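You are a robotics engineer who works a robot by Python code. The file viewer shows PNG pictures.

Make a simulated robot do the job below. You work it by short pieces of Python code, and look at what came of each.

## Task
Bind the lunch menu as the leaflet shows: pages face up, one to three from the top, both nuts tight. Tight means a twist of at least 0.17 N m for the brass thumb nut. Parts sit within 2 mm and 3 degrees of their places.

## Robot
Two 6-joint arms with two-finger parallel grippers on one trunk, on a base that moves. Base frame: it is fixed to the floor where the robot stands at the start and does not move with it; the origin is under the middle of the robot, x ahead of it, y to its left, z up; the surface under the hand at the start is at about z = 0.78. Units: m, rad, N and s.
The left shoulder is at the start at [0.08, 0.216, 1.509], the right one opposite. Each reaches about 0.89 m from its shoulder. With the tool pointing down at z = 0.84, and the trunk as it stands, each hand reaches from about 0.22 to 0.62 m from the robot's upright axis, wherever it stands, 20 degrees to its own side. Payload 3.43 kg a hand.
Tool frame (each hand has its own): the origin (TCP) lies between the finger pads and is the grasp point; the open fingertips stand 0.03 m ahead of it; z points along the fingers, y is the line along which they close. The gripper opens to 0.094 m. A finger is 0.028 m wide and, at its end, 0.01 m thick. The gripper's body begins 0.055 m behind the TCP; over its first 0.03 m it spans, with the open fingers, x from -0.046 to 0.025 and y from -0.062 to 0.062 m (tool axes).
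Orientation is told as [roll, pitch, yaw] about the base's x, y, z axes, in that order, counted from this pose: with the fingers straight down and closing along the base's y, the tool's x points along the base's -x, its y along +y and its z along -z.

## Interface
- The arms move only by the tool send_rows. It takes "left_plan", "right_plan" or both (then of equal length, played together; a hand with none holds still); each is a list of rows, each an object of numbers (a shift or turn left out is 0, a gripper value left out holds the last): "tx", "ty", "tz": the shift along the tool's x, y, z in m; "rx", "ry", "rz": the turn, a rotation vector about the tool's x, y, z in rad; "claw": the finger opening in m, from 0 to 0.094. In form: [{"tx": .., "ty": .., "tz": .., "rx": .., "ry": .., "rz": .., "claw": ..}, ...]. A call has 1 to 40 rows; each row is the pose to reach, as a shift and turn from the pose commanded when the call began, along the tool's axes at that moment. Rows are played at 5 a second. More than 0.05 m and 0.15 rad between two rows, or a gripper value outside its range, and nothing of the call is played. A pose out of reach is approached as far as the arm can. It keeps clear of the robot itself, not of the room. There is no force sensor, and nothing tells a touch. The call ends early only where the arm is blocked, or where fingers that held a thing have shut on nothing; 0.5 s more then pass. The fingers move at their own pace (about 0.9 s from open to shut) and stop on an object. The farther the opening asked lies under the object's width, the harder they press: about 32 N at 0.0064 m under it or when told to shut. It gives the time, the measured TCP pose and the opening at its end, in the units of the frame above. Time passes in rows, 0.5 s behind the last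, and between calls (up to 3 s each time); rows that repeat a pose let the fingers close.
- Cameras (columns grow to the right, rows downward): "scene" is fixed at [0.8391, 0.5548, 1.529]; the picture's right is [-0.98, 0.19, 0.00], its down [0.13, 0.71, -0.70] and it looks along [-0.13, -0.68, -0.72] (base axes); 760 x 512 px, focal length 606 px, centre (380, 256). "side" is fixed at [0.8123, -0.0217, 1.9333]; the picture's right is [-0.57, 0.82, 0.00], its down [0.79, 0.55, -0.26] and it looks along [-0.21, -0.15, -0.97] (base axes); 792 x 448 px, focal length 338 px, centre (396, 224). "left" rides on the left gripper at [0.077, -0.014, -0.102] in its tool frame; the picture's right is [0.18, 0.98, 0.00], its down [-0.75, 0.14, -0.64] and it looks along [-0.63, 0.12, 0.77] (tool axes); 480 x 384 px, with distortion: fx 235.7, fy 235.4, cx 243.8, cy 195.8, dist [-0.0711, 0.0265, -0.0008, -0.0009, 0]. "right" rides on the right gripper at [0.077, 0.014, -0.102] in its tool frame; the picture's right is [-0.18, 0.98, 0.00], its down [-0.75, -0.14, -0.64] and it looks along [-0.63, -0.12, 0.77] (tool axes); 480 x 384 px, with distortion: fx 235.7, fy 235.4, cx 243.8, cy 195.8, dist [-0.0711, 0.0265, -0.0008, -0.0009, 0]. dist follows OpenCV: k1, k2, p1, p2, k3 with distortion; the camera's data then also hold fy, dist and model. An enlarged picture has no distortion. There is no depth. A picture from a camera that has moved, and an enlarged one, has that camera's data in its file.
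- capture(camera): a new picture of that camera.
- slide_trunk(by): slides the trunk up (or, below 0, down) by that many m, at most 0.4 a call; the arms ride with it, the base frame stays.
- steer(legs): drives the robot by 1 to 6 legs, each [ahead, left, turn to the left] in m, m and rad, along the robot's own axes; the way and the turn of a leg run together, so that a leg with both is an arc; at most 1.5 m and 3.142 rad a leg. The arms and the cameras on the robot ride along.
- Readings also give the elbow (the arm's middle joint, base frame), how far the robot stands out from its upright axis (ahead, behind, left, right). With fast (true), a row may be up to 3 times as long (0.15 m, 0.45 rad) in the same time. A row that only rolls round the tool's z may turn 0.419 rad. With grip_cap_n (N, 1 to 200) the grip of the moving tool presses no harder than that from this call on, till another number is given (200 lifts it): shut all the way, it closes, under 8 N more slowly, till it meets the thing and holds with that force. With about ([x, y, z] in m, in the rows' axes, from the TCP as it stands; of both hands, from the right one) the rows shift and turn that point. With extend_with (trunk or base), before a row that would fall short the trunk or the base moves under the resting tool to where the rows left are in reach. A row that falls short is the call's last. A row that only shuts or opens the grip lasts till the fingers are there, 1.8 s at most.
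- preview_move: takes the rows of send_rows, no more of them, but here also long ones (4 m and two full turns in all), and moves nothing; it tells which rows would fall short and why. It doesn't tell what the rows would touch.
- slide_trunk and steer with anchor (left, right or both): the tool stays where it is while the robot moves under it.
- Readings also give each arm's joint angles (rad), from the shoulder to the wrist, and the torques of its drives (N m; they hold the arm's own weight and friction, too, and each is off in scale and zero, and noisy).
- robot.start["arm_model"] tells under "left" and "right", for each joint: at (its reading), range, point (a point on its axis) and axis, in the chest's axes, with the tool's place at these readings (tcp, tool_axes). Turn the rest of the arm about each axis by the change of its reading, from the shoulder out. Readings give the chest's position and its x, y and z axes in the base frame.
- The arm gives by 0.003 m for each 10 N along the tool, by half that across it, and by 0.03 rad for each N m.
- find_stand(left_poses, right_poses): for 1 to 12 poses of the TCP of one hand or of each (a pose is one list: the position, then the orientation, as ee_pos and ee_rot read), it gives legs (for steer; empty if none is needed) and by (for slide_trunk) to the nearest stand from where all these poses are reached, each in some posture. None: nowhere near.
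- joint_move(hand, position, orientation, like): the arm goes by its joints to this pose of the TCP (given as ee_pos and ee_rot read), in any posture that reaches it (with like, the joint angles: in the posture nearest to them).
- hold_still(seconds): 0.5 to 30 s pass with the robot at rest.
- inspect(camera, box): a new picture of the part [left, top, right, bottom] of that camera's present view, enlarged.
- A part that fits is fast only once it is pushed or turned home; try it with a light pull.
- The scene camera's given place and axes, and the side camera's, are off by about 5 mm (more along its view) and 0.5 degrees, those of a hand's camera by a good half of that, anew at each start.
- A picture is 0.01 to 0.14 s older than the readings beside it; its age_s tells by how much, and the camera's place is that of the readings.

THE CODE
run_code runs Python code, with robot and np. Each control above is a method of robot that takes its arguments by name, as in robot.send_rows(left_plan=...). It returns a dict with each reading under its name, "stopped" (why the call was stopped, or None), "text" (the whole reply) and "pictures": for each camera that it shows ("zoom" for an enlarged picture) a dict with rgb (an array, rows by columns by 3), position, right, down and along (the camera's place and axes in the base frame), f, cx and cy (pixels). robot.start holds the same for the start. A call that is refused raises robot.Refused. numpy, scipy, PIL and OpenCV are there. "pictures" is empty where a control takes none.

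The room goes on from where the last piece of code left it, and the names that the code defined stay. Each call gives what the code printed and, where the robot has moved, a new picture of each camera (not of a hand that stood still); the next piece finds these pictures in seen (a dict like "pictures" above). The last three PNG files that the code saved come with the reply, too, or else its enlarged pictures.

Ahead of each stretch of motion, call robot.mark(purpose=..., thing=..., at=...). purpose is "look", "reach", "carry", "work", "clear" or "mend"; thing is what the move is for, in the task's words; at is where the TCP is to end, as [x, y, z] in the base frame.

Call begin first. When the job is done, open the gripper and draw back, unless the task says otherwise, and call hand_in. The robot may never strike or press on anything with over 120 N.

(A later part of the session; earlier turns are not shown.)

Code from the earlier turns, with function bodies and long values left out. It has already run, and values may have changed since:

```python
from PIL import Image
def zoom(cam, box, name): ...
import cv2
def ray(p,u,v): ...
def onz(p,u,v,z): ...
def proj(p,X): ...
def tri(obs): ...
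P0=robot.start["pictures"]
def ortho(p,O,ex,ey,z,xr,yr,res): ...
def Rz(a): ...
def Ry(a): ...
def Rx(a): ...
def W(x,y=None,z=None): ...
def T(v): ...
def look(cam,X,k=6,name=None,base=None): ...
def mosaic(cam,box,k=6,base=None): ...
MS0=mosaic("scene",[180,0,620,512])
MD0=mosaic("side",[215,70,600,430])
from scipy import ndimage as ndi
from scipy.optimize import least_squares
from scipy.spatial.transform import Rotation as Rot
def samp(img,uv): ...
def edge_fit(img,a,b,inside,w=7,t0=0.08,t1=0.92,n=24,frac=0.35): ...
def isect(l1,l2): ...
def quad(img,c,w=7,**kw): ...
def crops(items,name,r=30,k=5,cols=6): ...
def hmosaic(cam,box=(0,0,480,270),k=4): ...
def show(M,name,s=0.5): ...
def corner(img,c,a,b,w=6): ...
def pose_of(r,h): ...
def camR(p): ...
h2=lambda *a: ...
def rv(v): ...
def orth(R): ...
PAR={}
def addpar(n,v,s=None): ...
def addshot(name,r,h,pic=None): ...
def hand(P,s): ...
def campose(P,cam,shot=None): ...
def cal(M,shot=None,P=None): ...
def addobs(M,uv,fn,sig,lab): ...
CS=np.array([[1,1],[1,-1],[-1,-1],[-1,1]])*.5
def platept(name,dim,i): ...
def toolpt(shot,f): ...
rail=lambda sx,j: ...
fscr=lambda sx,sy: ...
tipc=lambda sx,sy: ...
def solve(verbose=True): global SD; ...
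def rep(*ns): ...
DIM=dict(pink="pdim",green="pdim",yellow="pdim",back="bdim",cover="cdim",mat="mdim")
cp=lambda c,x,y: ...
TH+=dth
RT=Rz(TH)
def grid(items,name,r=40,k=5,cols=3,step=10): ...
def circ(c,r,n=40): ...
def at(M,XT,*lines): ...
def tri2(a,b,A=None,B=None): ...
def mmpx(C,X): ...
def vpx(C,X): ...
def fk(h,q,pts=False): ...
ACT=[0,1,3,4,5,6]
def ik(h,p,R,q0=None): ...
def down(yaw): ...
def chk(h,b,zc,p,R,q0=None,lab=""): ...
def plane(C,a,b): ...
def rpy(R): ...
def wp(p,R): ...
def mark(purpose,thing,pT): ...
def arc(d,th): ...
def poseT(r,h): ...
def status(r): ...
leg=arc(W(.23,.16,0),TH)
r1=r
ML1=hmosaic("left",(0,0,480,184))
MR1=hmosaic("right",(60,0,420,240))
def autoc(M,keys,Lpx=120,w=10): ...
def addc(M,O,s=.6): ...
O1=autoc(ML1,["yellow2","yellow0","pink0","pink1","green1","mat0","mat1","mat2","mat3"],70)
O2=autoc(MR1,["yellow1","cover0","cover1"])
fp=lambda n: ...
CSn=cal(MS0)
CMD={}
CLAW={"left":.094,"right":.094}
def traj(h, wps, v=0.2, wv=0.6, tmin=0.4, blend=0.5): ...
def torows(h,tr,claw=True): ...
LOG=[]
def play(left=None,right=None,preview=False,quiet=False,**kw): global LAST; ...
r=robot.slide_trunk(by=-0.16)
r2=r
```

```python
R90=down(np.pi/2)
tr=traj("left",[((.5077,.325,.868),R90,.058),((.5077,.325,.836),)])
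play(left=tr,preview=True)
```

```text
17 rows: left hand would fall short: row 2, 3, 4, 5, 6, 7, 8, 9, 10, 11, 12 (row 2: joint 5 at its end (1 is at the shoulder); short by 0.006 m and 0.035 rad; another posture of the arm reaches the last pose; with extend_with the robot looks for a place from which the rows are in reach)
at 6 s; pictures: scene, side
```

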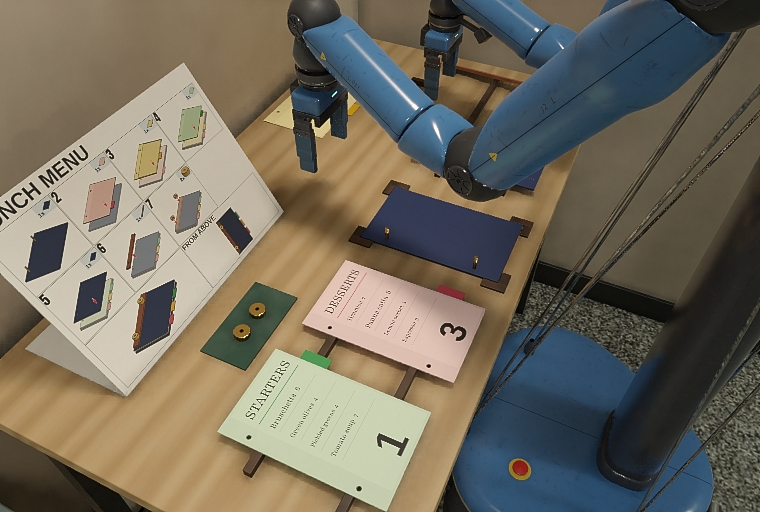

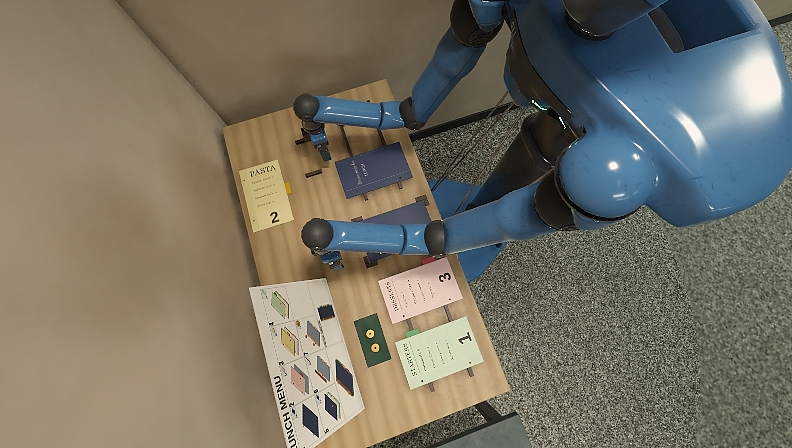

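```python
LAST=r2
def jcheck(h,tr,r=None,show=False):
    r=r or LAST;c=T(r["chest position"]);Rb=Rz(r["robot x, y, heading"][2]-TH);q=np.array(r[h+"_joint angles"]);qs=[];es=[]
    for p,R,_ in tr:
        q,e=ik(h,Rb.T@(p-c),Rb.T@R,q);qs.append(q[ACT]);es.append(e)
        if show: print(p,q[ACT].round(2),round(e,4),(Rb@fk(h,q,True)[2][3]+c).round(2))
    qs=np.array(qs);print(h,"min",qs.min(0).round(3),"max",qs.max(0).round(3),"err",round(max(es),4));return max(es)<2e-4
tr=traj("left",[((.705,.272,.872),down(.45),.082),((.5077,.325,.852),R90,.058),((.5077,.325,.836),)])
if jcheck("left",tr):
    mark("reach","page 3 (pink)",(.5077,.325,.821))
    r3=play(left=tr)
```

```text
left min [-0.288 -0.418  1.556  0.    -2.001  0.313] max [-0.217  0.445  2.241  0.    -1.806  1.797] err 0.0
t 9.8 rows 17 chest z 1.3491
  left [0.508  0.3238 0.8363] [ 0.003  -0.002   1.5727] err mm [ 0.3 -1.2  0.3] mrad [2.  3.  1.9] w 0.057 
    q [-0.227, -0.414, 0.0, 2.224, 0.0, -1.812, 1.806] tau [-0.29, 0.57, -0.73, 9.79, -0.17, -0.14, 0.03]
at 10 s; pictures: scene, left, side
```

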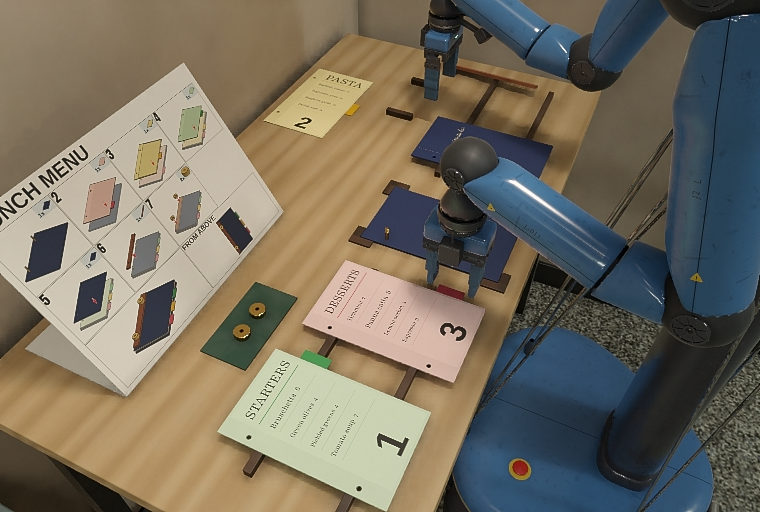

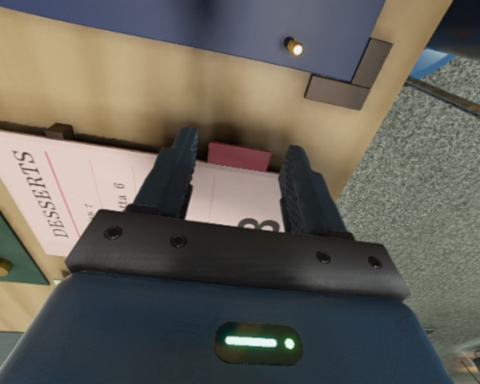

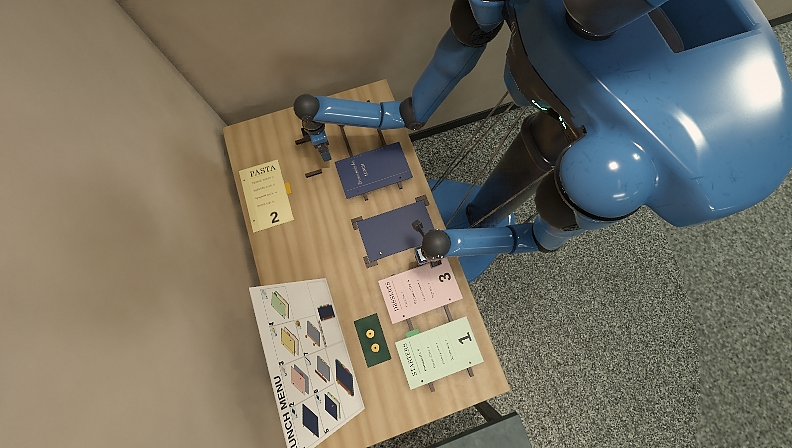

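```python
ML2=hmosaic("left",(0,0,400,270));addshot("L2",r3,"left",ML2);ML2["shot"]="L2"
s2=look("scene",W(.5077,.325,.85));s2r=look("scene",W(.721,-.167,.89));addshot("R2",r3,"right")
def tooluv(M,shot,f): return proj(cal(M),toolpt(shot,f)(PAR))[0]
def draw(M,name,lines,s=1.):
    im=cv2.resize(M["rgb"],None,fx=s,fy=s,interpolation=cv2.INTER_CUBIC if s>=1 else cv2.INTER_AREA);C=cal(M)
    for l in lines:
        q=((proj(C,np.atleast_2d(l))*s-.5)*16).round().astype(np.int32)
        if len(q)==1: cv2.circle(im,tuple(int(x) for x in q[0]),24,(255,0,0),-1,cv2.LINE_AA,4)
        else: cv2.polylines(im,[q],False,(255,0,0),1,cv2.LINE_AA,4)
    Image.fromarray(im).save(name)
tp=lambda s:[toolpt(s,f)(PAR) for f in [tipc(a,b) for a in(1,-1) for b in(1,-1)]+[rail(a,j) for j in range(4) for a in(1,-1)]+[fscr(a,b) for a in(1,-1) for b in(1,-1)]]
draw(s2,"z1.png",tp("L2"),1.6);draw(s2r,"z2.png",tp("R2"),1.6)
tab=lambda n,x:np.array([RT@(PAR[n][:3]+Rz(PAR[n][3])@[x+a,b,0]) for a,b in[(-.022,-.0725),(-.022,-.089),(.022,-.089),(.022,-.0725)]])
draw(ML2,"z3.png",tp("L2")+[tab("pink",-.06),fp("postN")(PAR)],.75)
```

```text
at 10 s; pictures: z1.png, z2.png, z3.png
```

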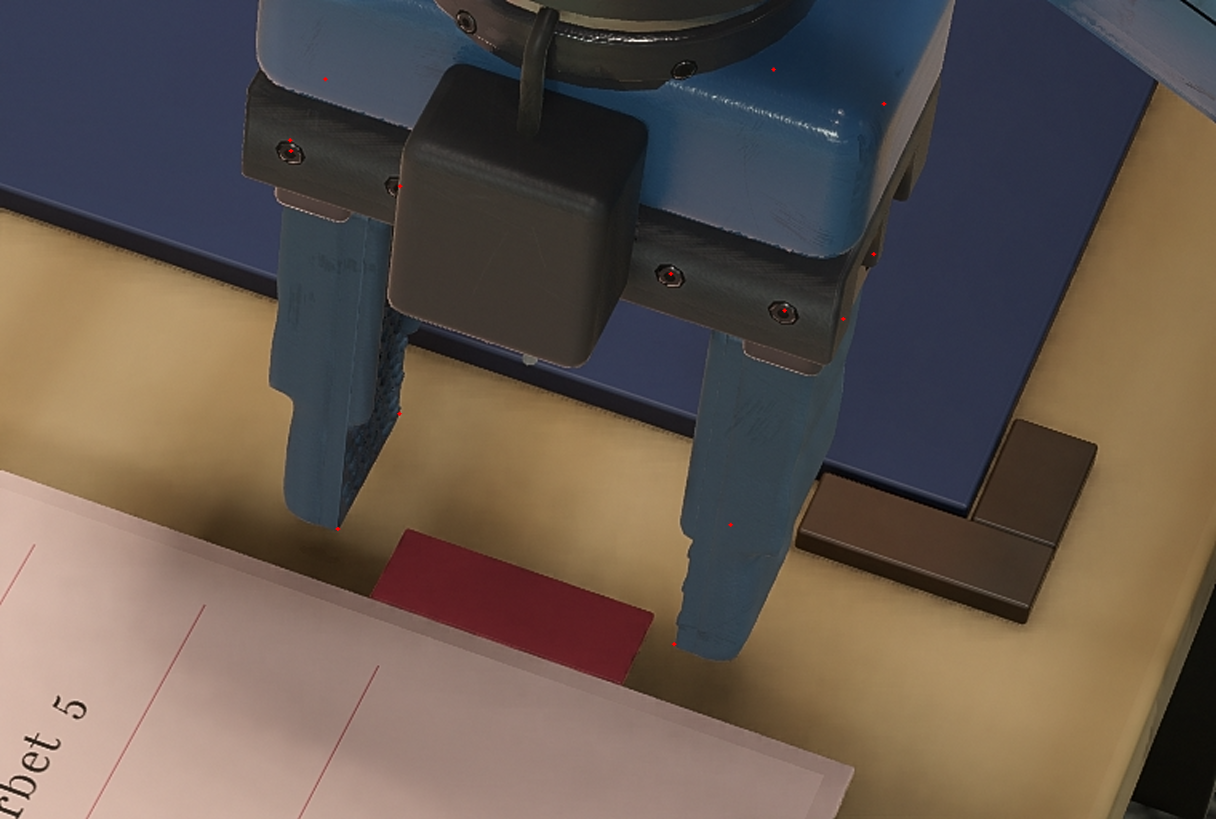

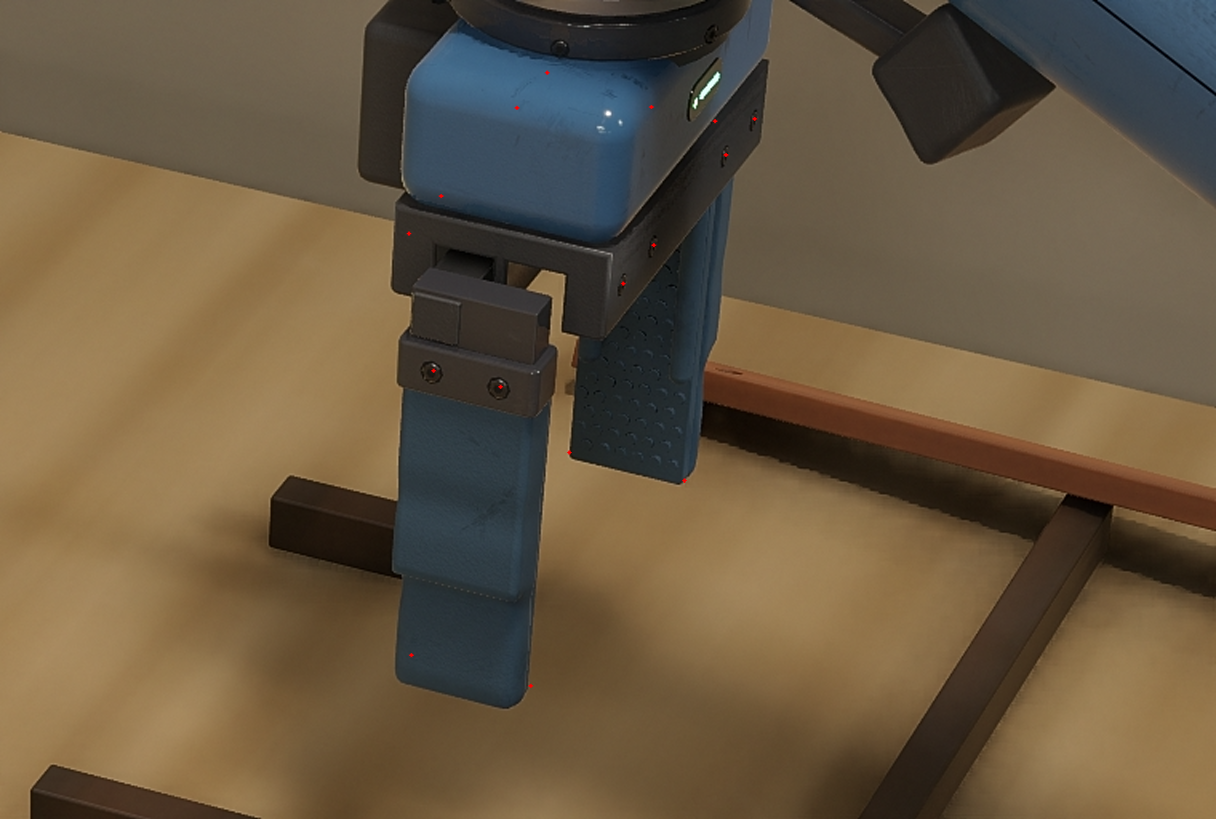

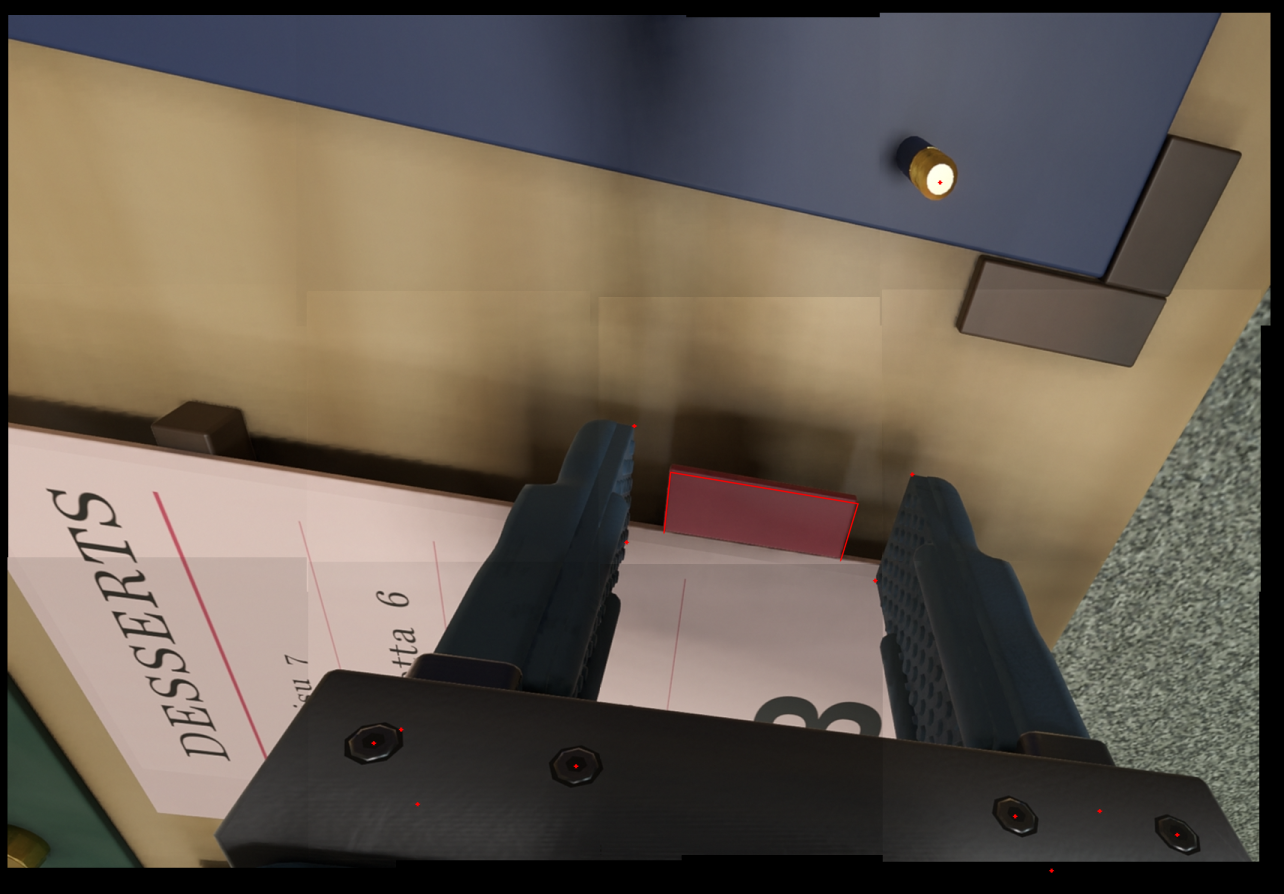

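```python
for uv,j in[((290,152),0),((670,276),2),((783,313),3)]: addobs(s2,np.array(uv)/1.6,toolpt("L2",rail(-1,j)),.7,"r")
for uv,f in[((431,372),fscr(-1,1)),((499,388),fscr(1,1)),((622,285),rail(1,3)),((653,246),rail(1,2)),((724,156),rail(1,1)),((753,120),rail(1,0))]: addobs(s2r,np.array(uv)/1.6,toolpt("R2",f),.7,"r")
addobs(ML2,np.array((940,179))/.75,fp("postN"),1.,"pN");addc(ML2,autoc(ML2,["pink0","back3"],70),1.)
solve();rep("scene","side","left","right","pink","yellow","L2","R2","rail","tip")
def handT(s): t,R=hand(PAR,s);return T(t),RT.T@R
print(handT("L2")[0],rpy(handT("L2")[1]),handT("R2")[0],rpy(handT("R2")[1]))
tr=traj("left",[((.5077,.325,.820),)],v=.05)
play(left=tr+[(tr[-1][0],tr[-1][1],.036)]*3)
```

```text
pink0 [ 210.2 1083.5] [-0.4 -2.7]
back3 [1471.3  366.7] [ 0.2 -8.2]
cost 31.31337882154048 n 113
  big left L0 green1 [0.9 0.7]
scene [ 0.0032 -0.0004 -0.0009 -0.0102  0.0049 -0.0007] +- [0.0008 0.0007 0.0014 0.0005 0.0007 0.0007]
side [-0.0018 -0.0009  0.0087 -0.0003  0.0034  0.0025] +- [0.0014 0.0016 0.0015 0.0014 0.0012 0.0009]
left [ 0.0011  0.0013 -0.0033 -0.0028  0.0052  0.0009] +- [0.0001 0.0004 0.0005 0.0012 0.0009 0.0008]
right [ 0.0011  0.0001  0.0014 -0.0025 -0.0023 -0.0028] +- [0.0001 0.0004 0.0005 0.0011 0.0012 0.001 ]
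pink [0.5677 0.4127 0.795  0.0005] +- [0.0004 0.0005 0.0008 0.0009]
yellow [ 0.9722 -0.0837  0.781  -1.5833] +- [0.0007 0.0006 0.0008 0.001 ]
L2 [ 0.0002  0.0005  0.0003  0.      0.0001 -0.0004] +- [0.0004 0.0004 0.0005 0.0012 0.0009 0.0009]
R2 [ 0.0003  0.     -0.0002 -0.0001  0.0001  0.0001] +- [0.0005 0.0006 0.0005 0.0012 0.0012 0.0011]
rail [ 0.0241  0.0216  0.0394 -0.0632] +- [0.0001 0.0001 0.0001 0.0006]
tip [0.0141 0.0007 0.0301] +- [0.0002 0.0002 0.0005]
[0.5081 0.3238 0.836 ] [np.float64(0.002410831951163983), np.float64(-0.000683989010364261), np.float64(1.5723537612287224)] [ 0.7211 -0.1672  0.8666] [np.float64(-0.0011192544870877088), np.float64(-0.0009726159963092673), np.float64(-0.007243755699919693)]
t 12.3 rows 8 chest z 1.3491
  left [0.5073 0.3249 0.8197] [0.004  0.     1.5717] err mm [-0.4 -0.1 -0.3] mrad [-0.   4.   0.9] w 0.043 
    q [-0.222, -0.417, 0.0, 2.175, 0.002, -1.763, 1.801] tau [-0.46, 0.56, -0.79, 10.59, -0.16, -0.16, 0.12]
at 12 s; pictures: scene, left, side
```

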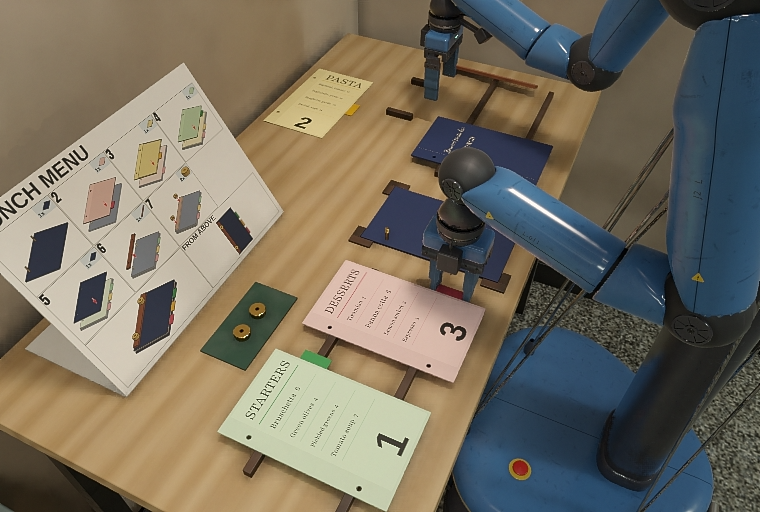

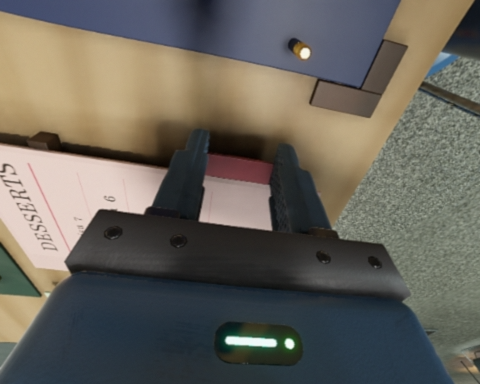

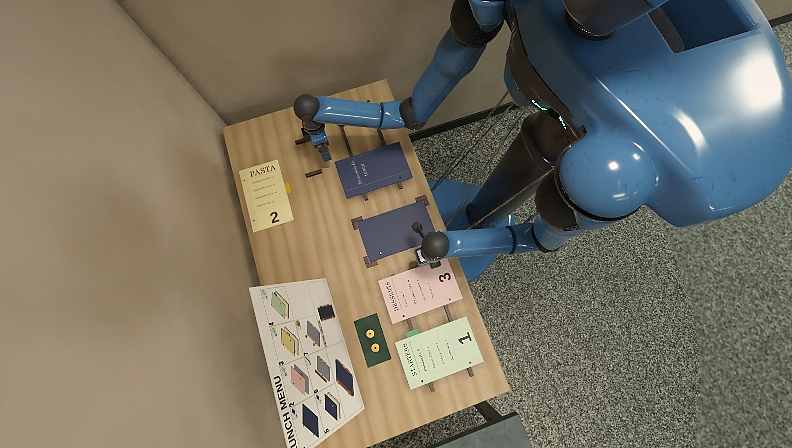

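```python
def views(XT,pad=6,cams=("scene","side")):
    out=[]
    for c in cams:
        uv=proj(cal(P0[c]),W(np.array(XT)));l,t=np.floor(uv.min(0)-pad);r_,b=np.ceil(uv.max(0)+pad)
        out.append(mosaic(c,[l,t,r_,b]))
    return out
def pcorn(c,R,dim): return np.array([c+R@np.array([*(CS[i]*dim),0]) for i in range(4)])
def edgepts(img,a,b,inside,w,n=30,t0=.03,t1=.97,frac=.35,gmin=1.0):
    d=b-a;L=np.linalg.norm(d);d=d/L;nn=np.array([-d[1],d[0]])
    if (inside-a)@nn>0: nn=-nn
    out=[];s=np.arange(-w,w+.01,0.25)
    for t in np.linspace(t0,t1,n):
        uv=a+(t*L+np.linspace(-3,3,7))[:,None,None]*d+s[None,:,None]*nn
        if uv.min()<1 or uv[...,0].max()>img.shape[1]-1 or uv[...,1].max()>img.shape[0]-1: continue
        pr=samp(img,uv).mean(0);g=np.linalg.norm(ndi.gaussian_filter1d(pr,2.5,axis=0,order=1,mode="nearest"),axis=1)
        if g.max()<gmin: continue
        pk=[i for i in range(1,len(g)-1) if g[i]>=g[i-1] and g[i]>g[i+1] and g[i]>frac*g.max()]
        if not pk: continue
        i=pk[0];o=0.5*(g[i-1]-g[i+1])/(g[i-1]-2*g[i]+g[i+1]);out.append(a+t*L*d+(s[i]+.25*o)*nn)
    return np.array(out).reshape(-1,2)
HOLE=np.array([[.08,.0613,0],[-.08,.0613,0]])
def fitplate(Ms,c,R,dim,ws=(25,10,4,3),name="z1.png",frac=.3,gmin=1.0):
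    Cs=[cal(M) for M in Ms];c=np.array(c,float)
    for w in ws:
        E=[]
        for C in Cs:
            uv=proj(C,W(pcorn(c,R,dim)))
            E.append([edgepts(C["rgb"],uv[i],uv[(i+1)%4],uv.mean(0),w,frac=frac,gmin=gmin) for i in range(4)])
        def f(x):
            K=W(pcorn(c+x[:3],rv(x[3:])@R,dim));out=[]
            for C,e in zip(Cs,E):
                uv=proj(C,K)
                for i in range(4):
                    d=uv[(i+1)%4]-uv[i];d/=np.linalg.norm(d);out.append((e[i]-uv[i])@[-d[1],d[0]])
            return np.concatenate(out)
        s=least_squares(f,np.zeros(6),x_scale=[1e-3]*3+[1e-2]*3,loss="soft_l1",f_scale=max(.3,w/10))
        s=least_squares(f,s.x,x_scale=[1e-3]*3+[1e-2]*3,loss="cauchy",f_scale=max(.3,w/15))
        c=c+s.x[:3];R=rv(s.x[3:])@R
    H=c+HOLE@R.T
    print("centre",c,"rot mrad",(Rot.from_matrix(R).as_euler("xyz")*1000).round(1),"inl",int((abs(s.fun)<.6).sum()),"/",len(s.fun),"med",np.median(abs(s.fun)).round(2))
    print(" hole-post mm: far",((H[0]-PAR["postF"])*1000).round(2),"near",((H[1]-PAR["postN"])*1000).round(2))
    if name:
        K=pcorn(c,R,dim);it=[]
        for M in Ms:
            ls=[K[[0,1,2,3,0]]]+[h+(circ([0,0,0],.0035)@R.T) for h in H]
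            it+=[at(M,x,*ls) for x in[*H,*K]]
        grid(it,name,r=26,k=4,cols=6)
    return c,R
mark("carry","page 3 (pink)",(.5125,.108,.813))
play(left=traj("left",[((.5077,.325,.850),)],v=.04))
c0=PAR["pink"][:3]+[0,0,.028]
V=views(pcorn(c0,np.eye(3),PAR["pdim"]),10);show(V[0],"z2.png",.8)
pc,pR=fitplate(V,c0,np.eye(3),PAR["pdim"])
```

```text
t 14.0 rows 7 chest z 1.3491
  left [0.5068 0.3256 0.8506] [0.004  0.001  1.5737] err mm [-0.9  0.6  0.6] mrad [-1.   4.   2.9] w 0.043 
    q [-0.218, -0.407, 0.0, 2.26, 0.002, -1.859, 1.798] tau [-1.07, 0.63, -0.88, 9.53, -0.18, -0.01, 0.11]
centre [0.5678 0.4133 0.8245] rot mrad [-1.9  1.8 -1.1] inl 196 / 240 med 0.11
 hole-post mm: far [ -4.73 217.67  12.27] near [ -4.66 217.39  11.94]
at 14 s; pictures: scene, left, side, z2.png, z1.png
```

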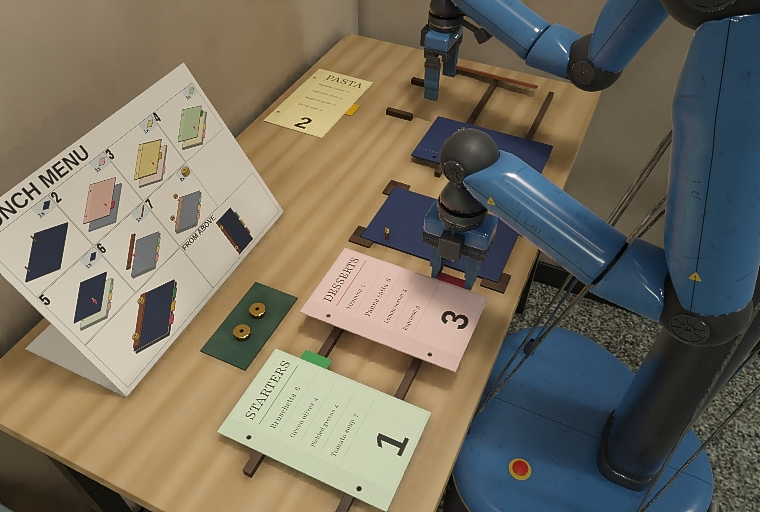

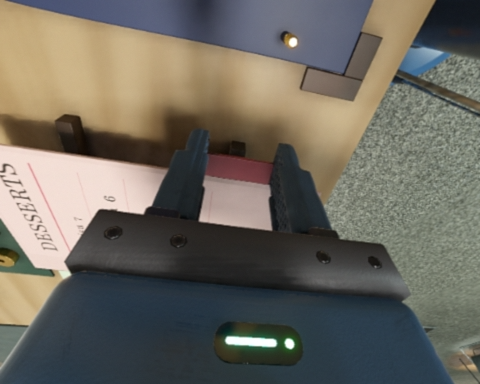

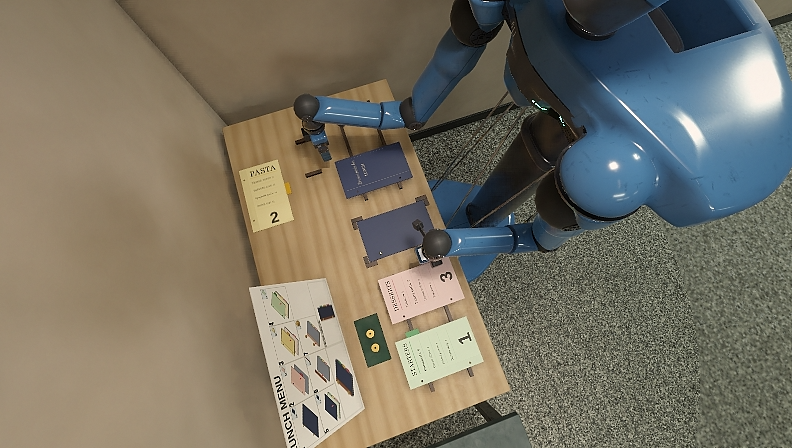

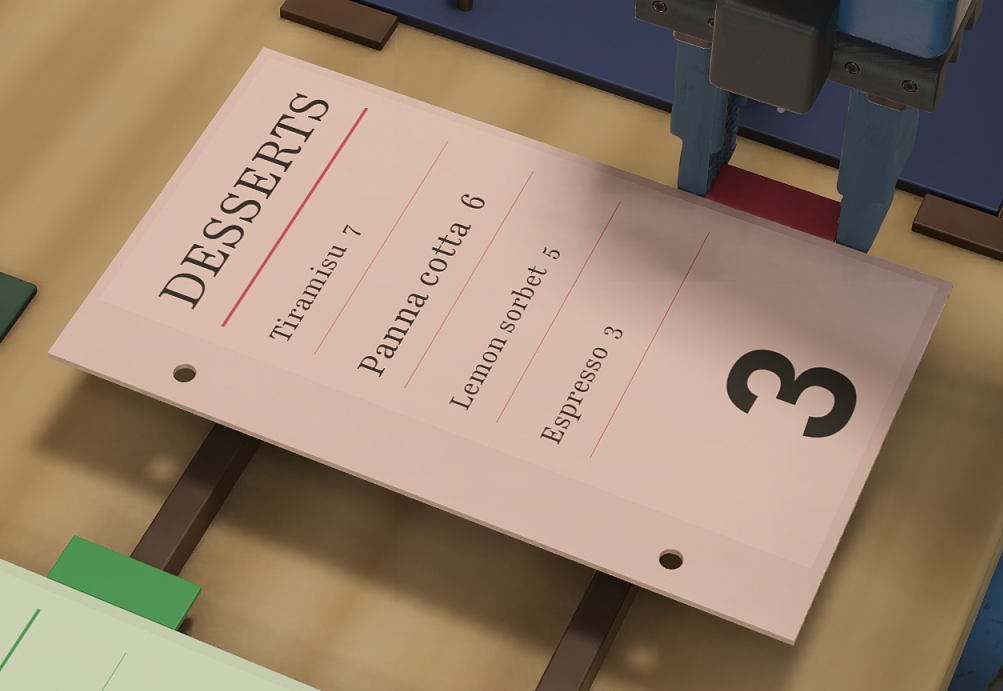

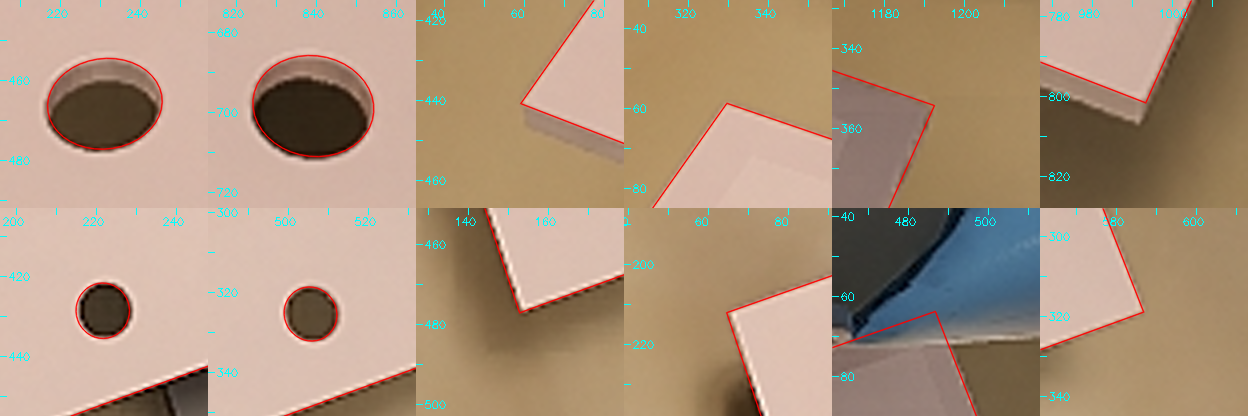

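```python
HOLE[:,1]=.0615
POSTC=(PAR["postF"]+PAR["postN"])/2;d=PAR["postF"]-PAR["postN"];PYAW=np.arctan2(d[1],d[0]);print(POSTC,PYAW)
def aim(h,c,R,dz,level=False,holes=None):
    # commanded pose that brings the part's holes over the posts, with its top dz above the post tops
    hc=c+(HOLE if holes is None else holes).mean(0)@R.T
    dR=Rz(PYAW)@R.T if level else Rz(PYAW-np.arctan2(R[1,0],R[0,0]))
    p,Rc=CMD[h];return POSTC+[0,0,dz]+dR@(p-hc),dR@Rc
p,R=aim("left",pc,pR,.005)
tr=traj("left",[((p[0],p[1],.850),R),(p,)],v=.12,blend=.6)
if jcheck("left",tr):
    play(left=tr)
    c0=POSTC+[0,-.0615,.005]
    V=views(pcorn(c0,np.eye(3),PAR["pdim"]),6);show(V[0],"z2.png",.8)
    pc,pR=fitplate(V,c0,np.eye(3),PAR["pdim"],ws=(12,6,4,3))
```

```text
[0.5725 0.257  0.8123] -0.002895886077870252
left min [-0.904 -0.409  1.932  0.    -1.907  1.818] max [-0.238 -0.049  2.262  0.    -1.854  2.483] err 0.0
t 16.9 rows 13 chest z 1.3491
  left [0.5104 0.1071 0.8412] [0.004  0.001  1.5737] err mm [-1.7 -0.3 -1.7] mrad [-1.   4.   4.7] w 0.043 
    q [-0.906, -0.045, 0.0, 1.927, 0.003, -1.887, 2.487] tau [-0.5, 7.33, -0.7, 9.72, -0.19, -0.03, 0.0]
centre [0.571  0.1949 0.8177] rot mrad [-1.2  2.1 -0.3] inl 220 / 234 med 0.15
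 hole-post mm: far [-1.59 -0.41  5.42] near [-1.53 -0.83  5.14]
at 17 s; pictures: scene, left, side, z2.png, z1.png
```

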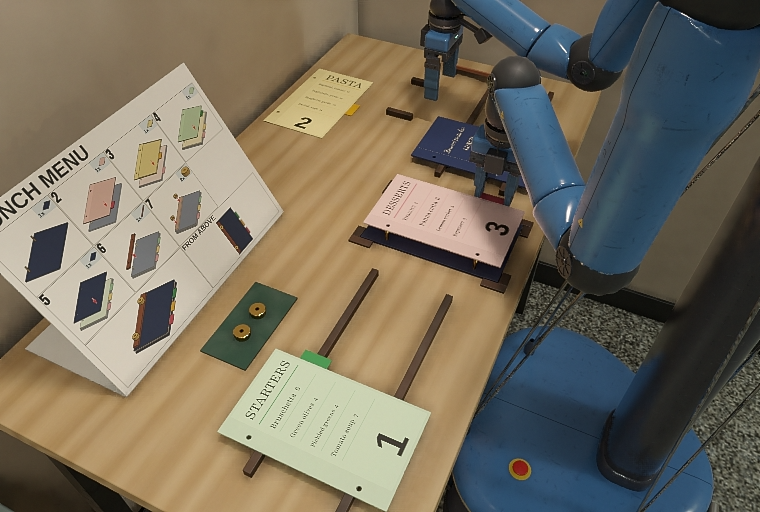

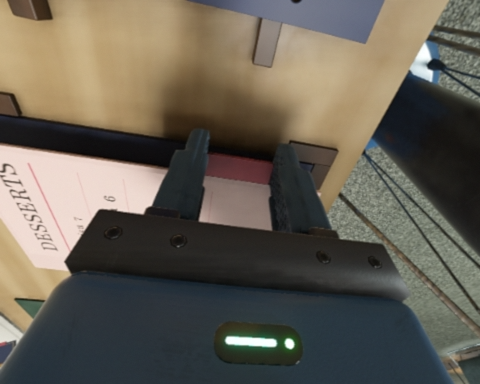

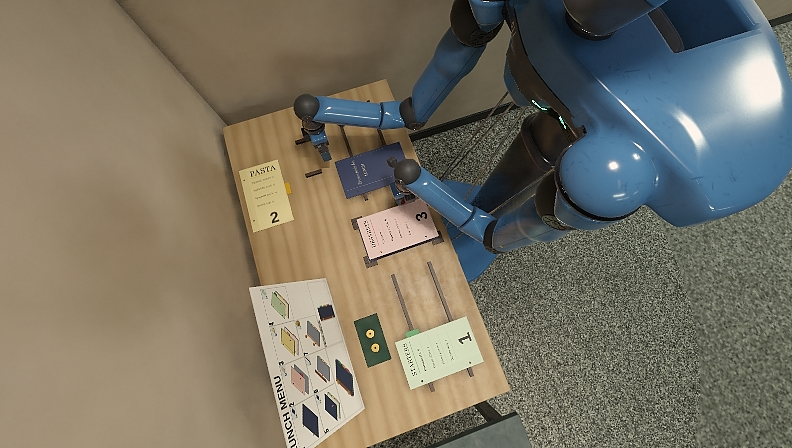

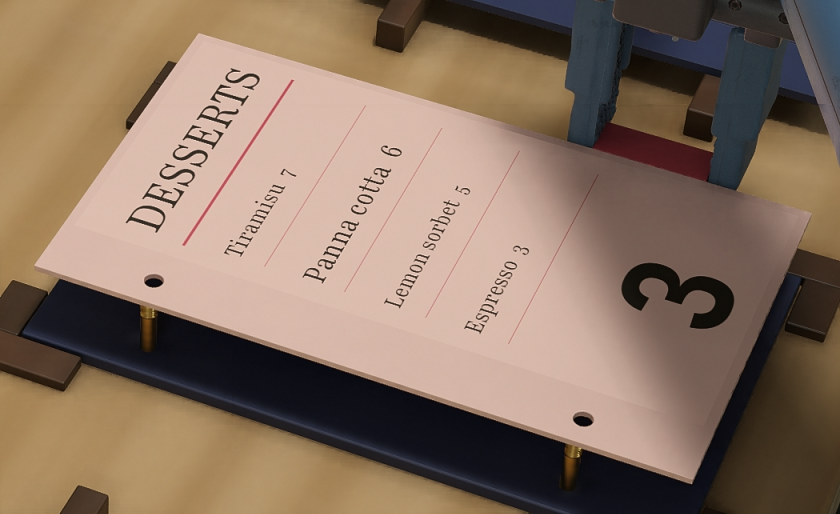

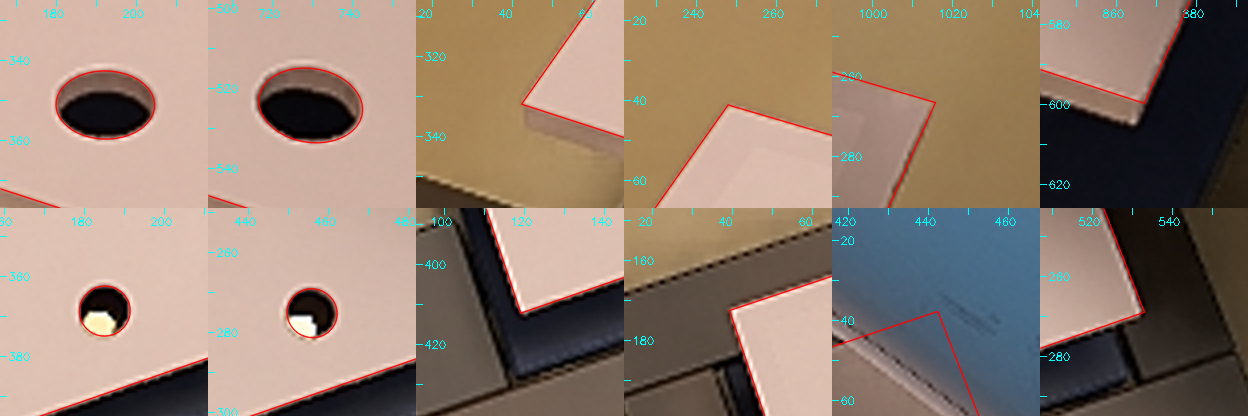

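```python
PYAW=-.0008
p,R=aim("left",pc,pR,.004)
tr=traj("left",[(p,R),(p-[0,0,.008],)],v=.008,blend=.3)
play(left=tr)
c0=POSTC+[0,-.0615,-.004]
V=views(pcorn(c0,np.eye(3),PAR["pdim"]),6)
pc,pR=fitplate(V,c0,np.eye(3),PAR["pdim"],ws=(12,6,4,3))
```

```text
t 18.8 rows 8 chest z 1.3491
  left [0.5151 0.1064 0.8338] [ 0.     -0.011   1.5747] err mm [ 1.5 -1.6  0.2] mrad [11.   0.   6.2] w 0.043 
    q [-0.902, -0.044, 0.0, 1.899, -0.005, -1.864, 2.482] tau [-0.76, 7.22, -0.81, 10.04, 0.1, 0.18, 0.05]
centre [0.5743 0.1963 0.8126] rot mrad [36.1  0.   0.5] inl 218 / 235 med 0.12
 hole-post mm: far [1.73 0.97 2.75] near [1.79 0.42 2.13]
at 19 s; pictures: scene, left, side, z1.png
```

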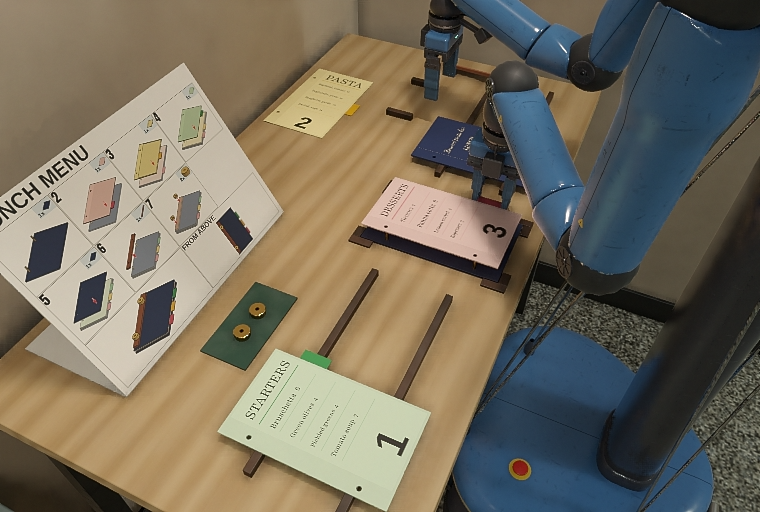

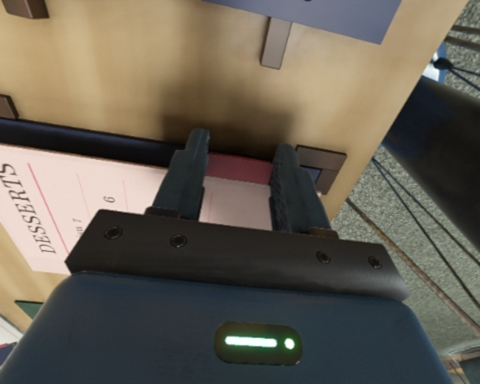

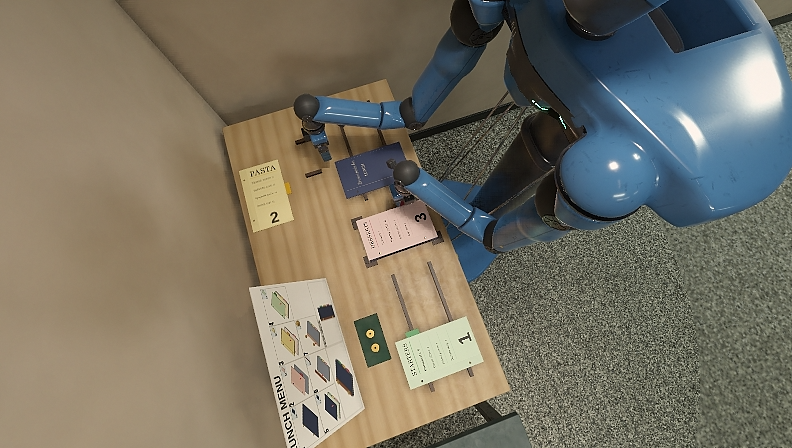

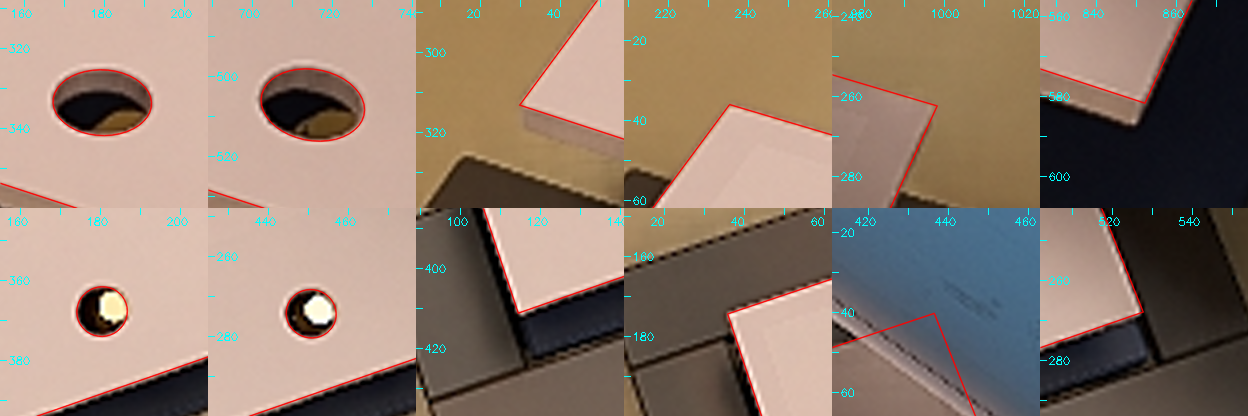

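```python
mark("mend","page 3 (pink)",(.5118,.1073,.8336))
p=CMD["left"][0]+[-.0018,-.0007,0]
play(left=traj("left",[(p,)],v=.005,blend=.2))
V=views(pcorn(pc,pR,PAR["pdim"]),6)
pc,pR=fitplate(V,pc+[-.0015,-.0005,-.001],pR,PAR["pdim"],ws=(12,6,4,3))
```

```text
t 19.7 rows 3 chest z 1.3491
  left [0.5123 0.1074 0.8346] [0.     0.002  1.5727] err mm [0.4 0.1 1. ] mrad [-2.   0.   4.2] w 0.043 
    q [-0.906, -0.052, 0.0, 1.911, 0.002, -1.859, 2.485] tau [-0.52, 6.11, -0.44, 9.74, -0.17, -0.14, 0.07]
centre [0.5719 0.1953 0.8123] rot mrad [26.1 -0.1 -0. ] inl 220 / 234 med 0.12
 hole-post mm: far [-0.72 -0.03  1.92] near [-0.65 -0.48  1.28]
at 20 s; pictures: scene, side, z1.png
```

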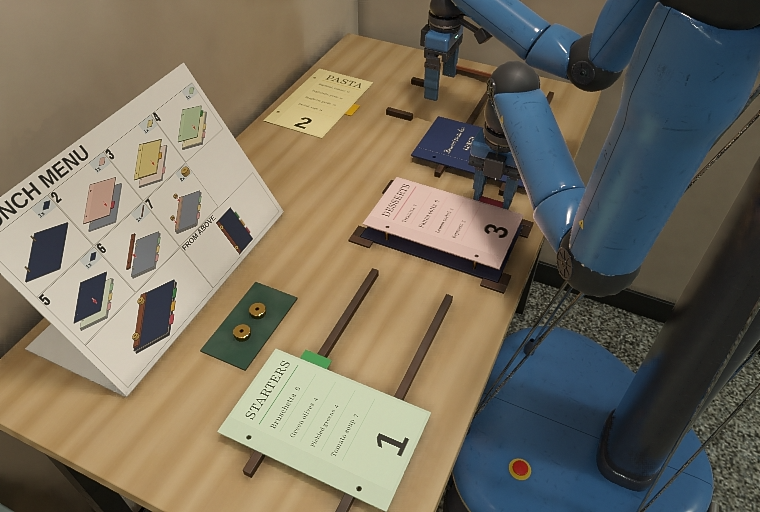

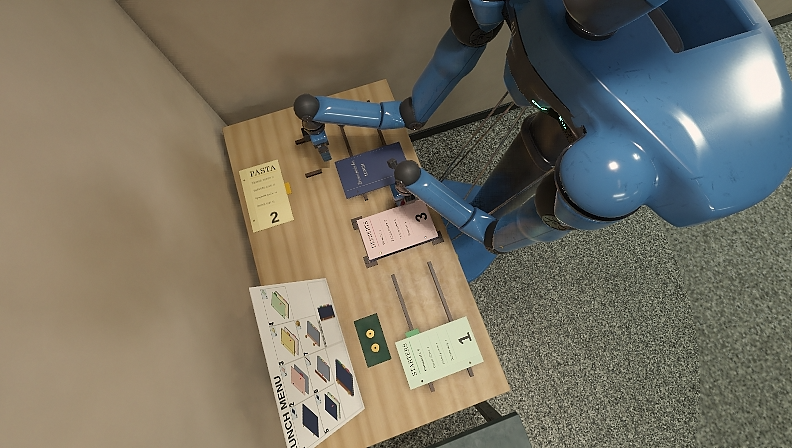

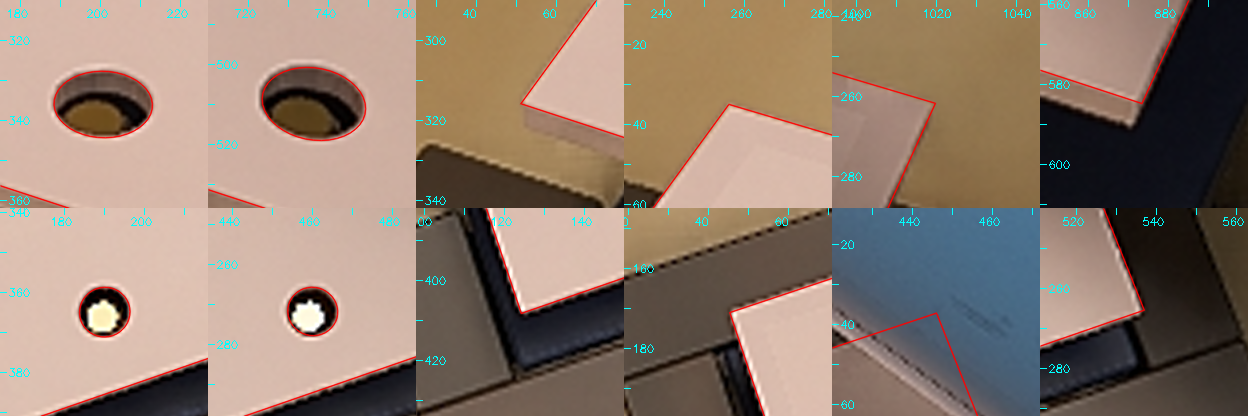

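```python
mark("carry","page 3 (pink)",(.5121,.1075,.814))
p=CMD["left"][0]+[.0003,.0002,-.006]
play(left=traj("left",[(p,)],v=.012,blend=.3))
V=views(pcorn(pc,pR,PAR["pdim"]),6)
pc,pR=fitplate(V,pc+[0,0,-.005],pR,PAR["pdim"],ws=(12,6,4,3))
```

```text
t 20.8 rows 5 chest z 1.3491
  left [0.5128 0.1079 0.8265] [0.002  0.     1.5727] err mm [ 0.7  0.4 -1.1] mrad [0.  2.  4.2] w 0.043 
    q [-0.906, -0.052, 0.0, 1.887, 0.002, -1.834, 2.485] tau [-0.27, 6.63, -1.1, 10.3, -0.14, -0.02, 0.13]
centre [0.5724 0.1951 0.8049] rot mrad [27.   0.7 -0.1] inl 229 / 234 med 0.14
 hole-post mm: far [-0.22 -0.21 -5.54] near [-0.15 -0.67 -6.05]
at 21 s; pictures: scene, left, side, z1.png
```

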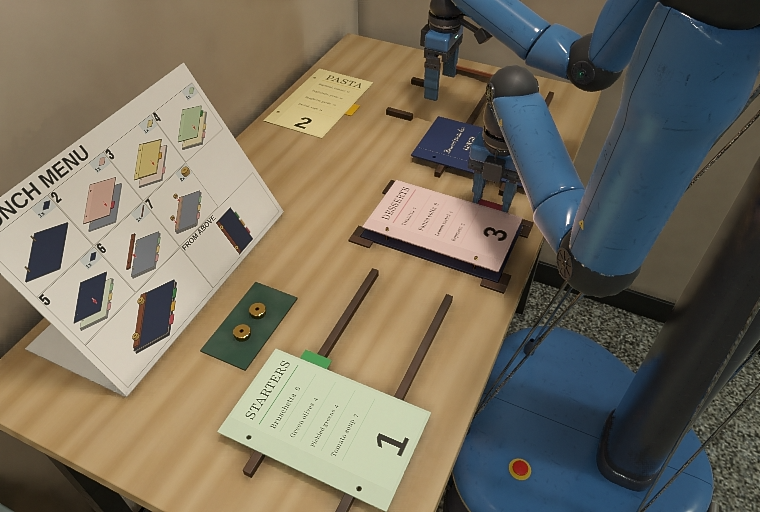

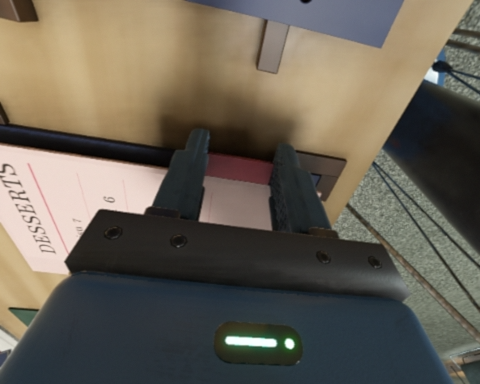

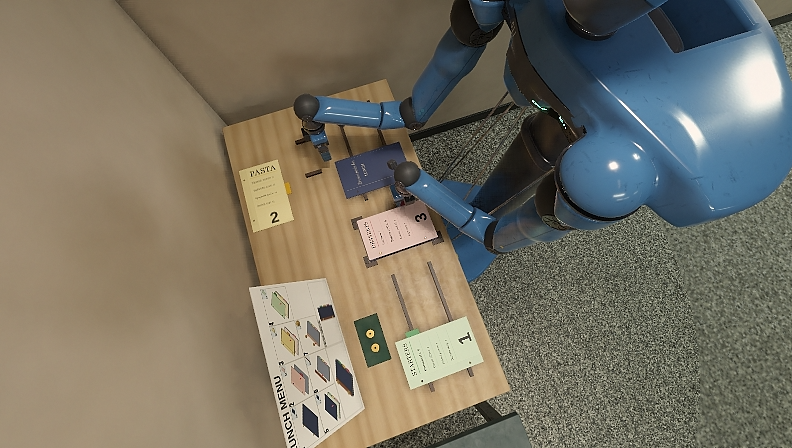

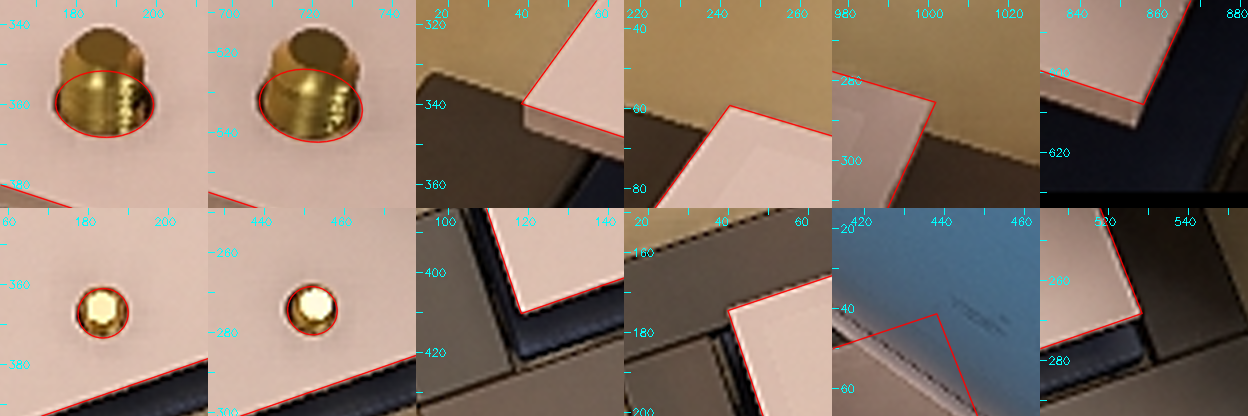

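```python
p,R=CMD["left"];tabp=p+[0,.008,-.026];dR=Rx(-.03)
p2=tabp+[0,.0003,-.011]+dR@(p-tabp)
tr=traj("left",[(p2,dR@R)],v=.02,blend=.3)
play(left=tr)
mark("clear","page 3 (pink)",p2)
play(left=[(p2,dR@R,.054)]*2)
yc=PAR["yellow"][:3];yR=Rz(PAR["yellow"][3]);yg=yc+yR@[0,-.088,0];Ryel=down(PAR["yellow"][3]+np.pi/2)
gg=PAR["green"][:3]+[.06,-.0878,0];print(yg,gg)
trl=traj("left",[((p2[0],p2[1],.862),R90,.058),((.57,.30,.862),),((gg[0],gg[1],.855),),((gg[0],gg[1],.838),)])
trr=traj("right",[((yg[0],yg[1],.848),Ryel,.058),((yg[0],yg[1],.820),)],v=.09)
if jcheck("left",trl) and jcheck("right",trr):
    mark("reach","page 2 (yellow)",(yg[0],yg[1],.809))
    r4=play(left=trl,right=trr)
```

```text
t 22.1 rows 5 chest z 1.3492
  left [0.5122 0.1081 0.8156] [-0.      0.026   1.5717] err mm [ 0.1 -0.5 -1.2] mrad [4.  0.1 3.2] w 0.043 
    q [-0.894, -0.07, 0.0, 1.873, 0.016, -1.782, 2.477] tau [-1.18, 6.58, -0.38, 8.89, -0.08, -0.12, 0.14]
t 23.0 rows 2 chest z 1.3491
  left [0.5123 0.1083 0.8157] [-0.001   0.031   1.5717] err mm [ 0.1 -0.3 -1.1] mrad [-1.  -0.9  3.2] w 0.0539 
    q [-0.892, -0.073, 0.0, 1.874, 0.017, -1.778, 2.475] tau [-0.6, 6.46, -0.78, 10.01, -0.11, -0.04, 0.11]
[ 0.8842 -0.0826  0.781 ] [0.6392 0.5256 0.7949]
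left min [-0.893 -0.208  1.823 -0.    -1.946  1.133] max [ 0.447  0.036  2.146  0.016 -1.807  2.475] err 0.0
right min [ 0.029  0.232  0.698  0.    -1.894 -0.237] max [ 0.236  0.735  1.662  0.    -1.433 -0.026] err 0.0
t 26.7 rows 16 chest z 1.3491
  left [0.6387 0.5244 0.8384] [-0.002  -0.002   1.5727] err mm [-0.5 -1.2  0.4] mrad [ 2.  -2.   1.9] w 0.0569 
    q [0.442, 0.033, 0.0, 1.829, 0.0, -1.861, 1.138] tau [0.02, 7.64, -0.78, 9.53, -0.2, 0.0, 0.03]
  right [ 0.8848 -0.082   0.8222] [-0.003  -0.001  -0.0073] err mm [0.6 0.6 2.2] mrad [-3.  -1.   5.2] w 0.0592 
    q [0.031, 0.731, 0.0, 0.714, -0.002, -1.445, -0.03] tau [-0.45, 18.21, 0.36, 9.68, 0.01, -0.01, -0.03]
at 27 s; pictures: scene, right, left, side
```

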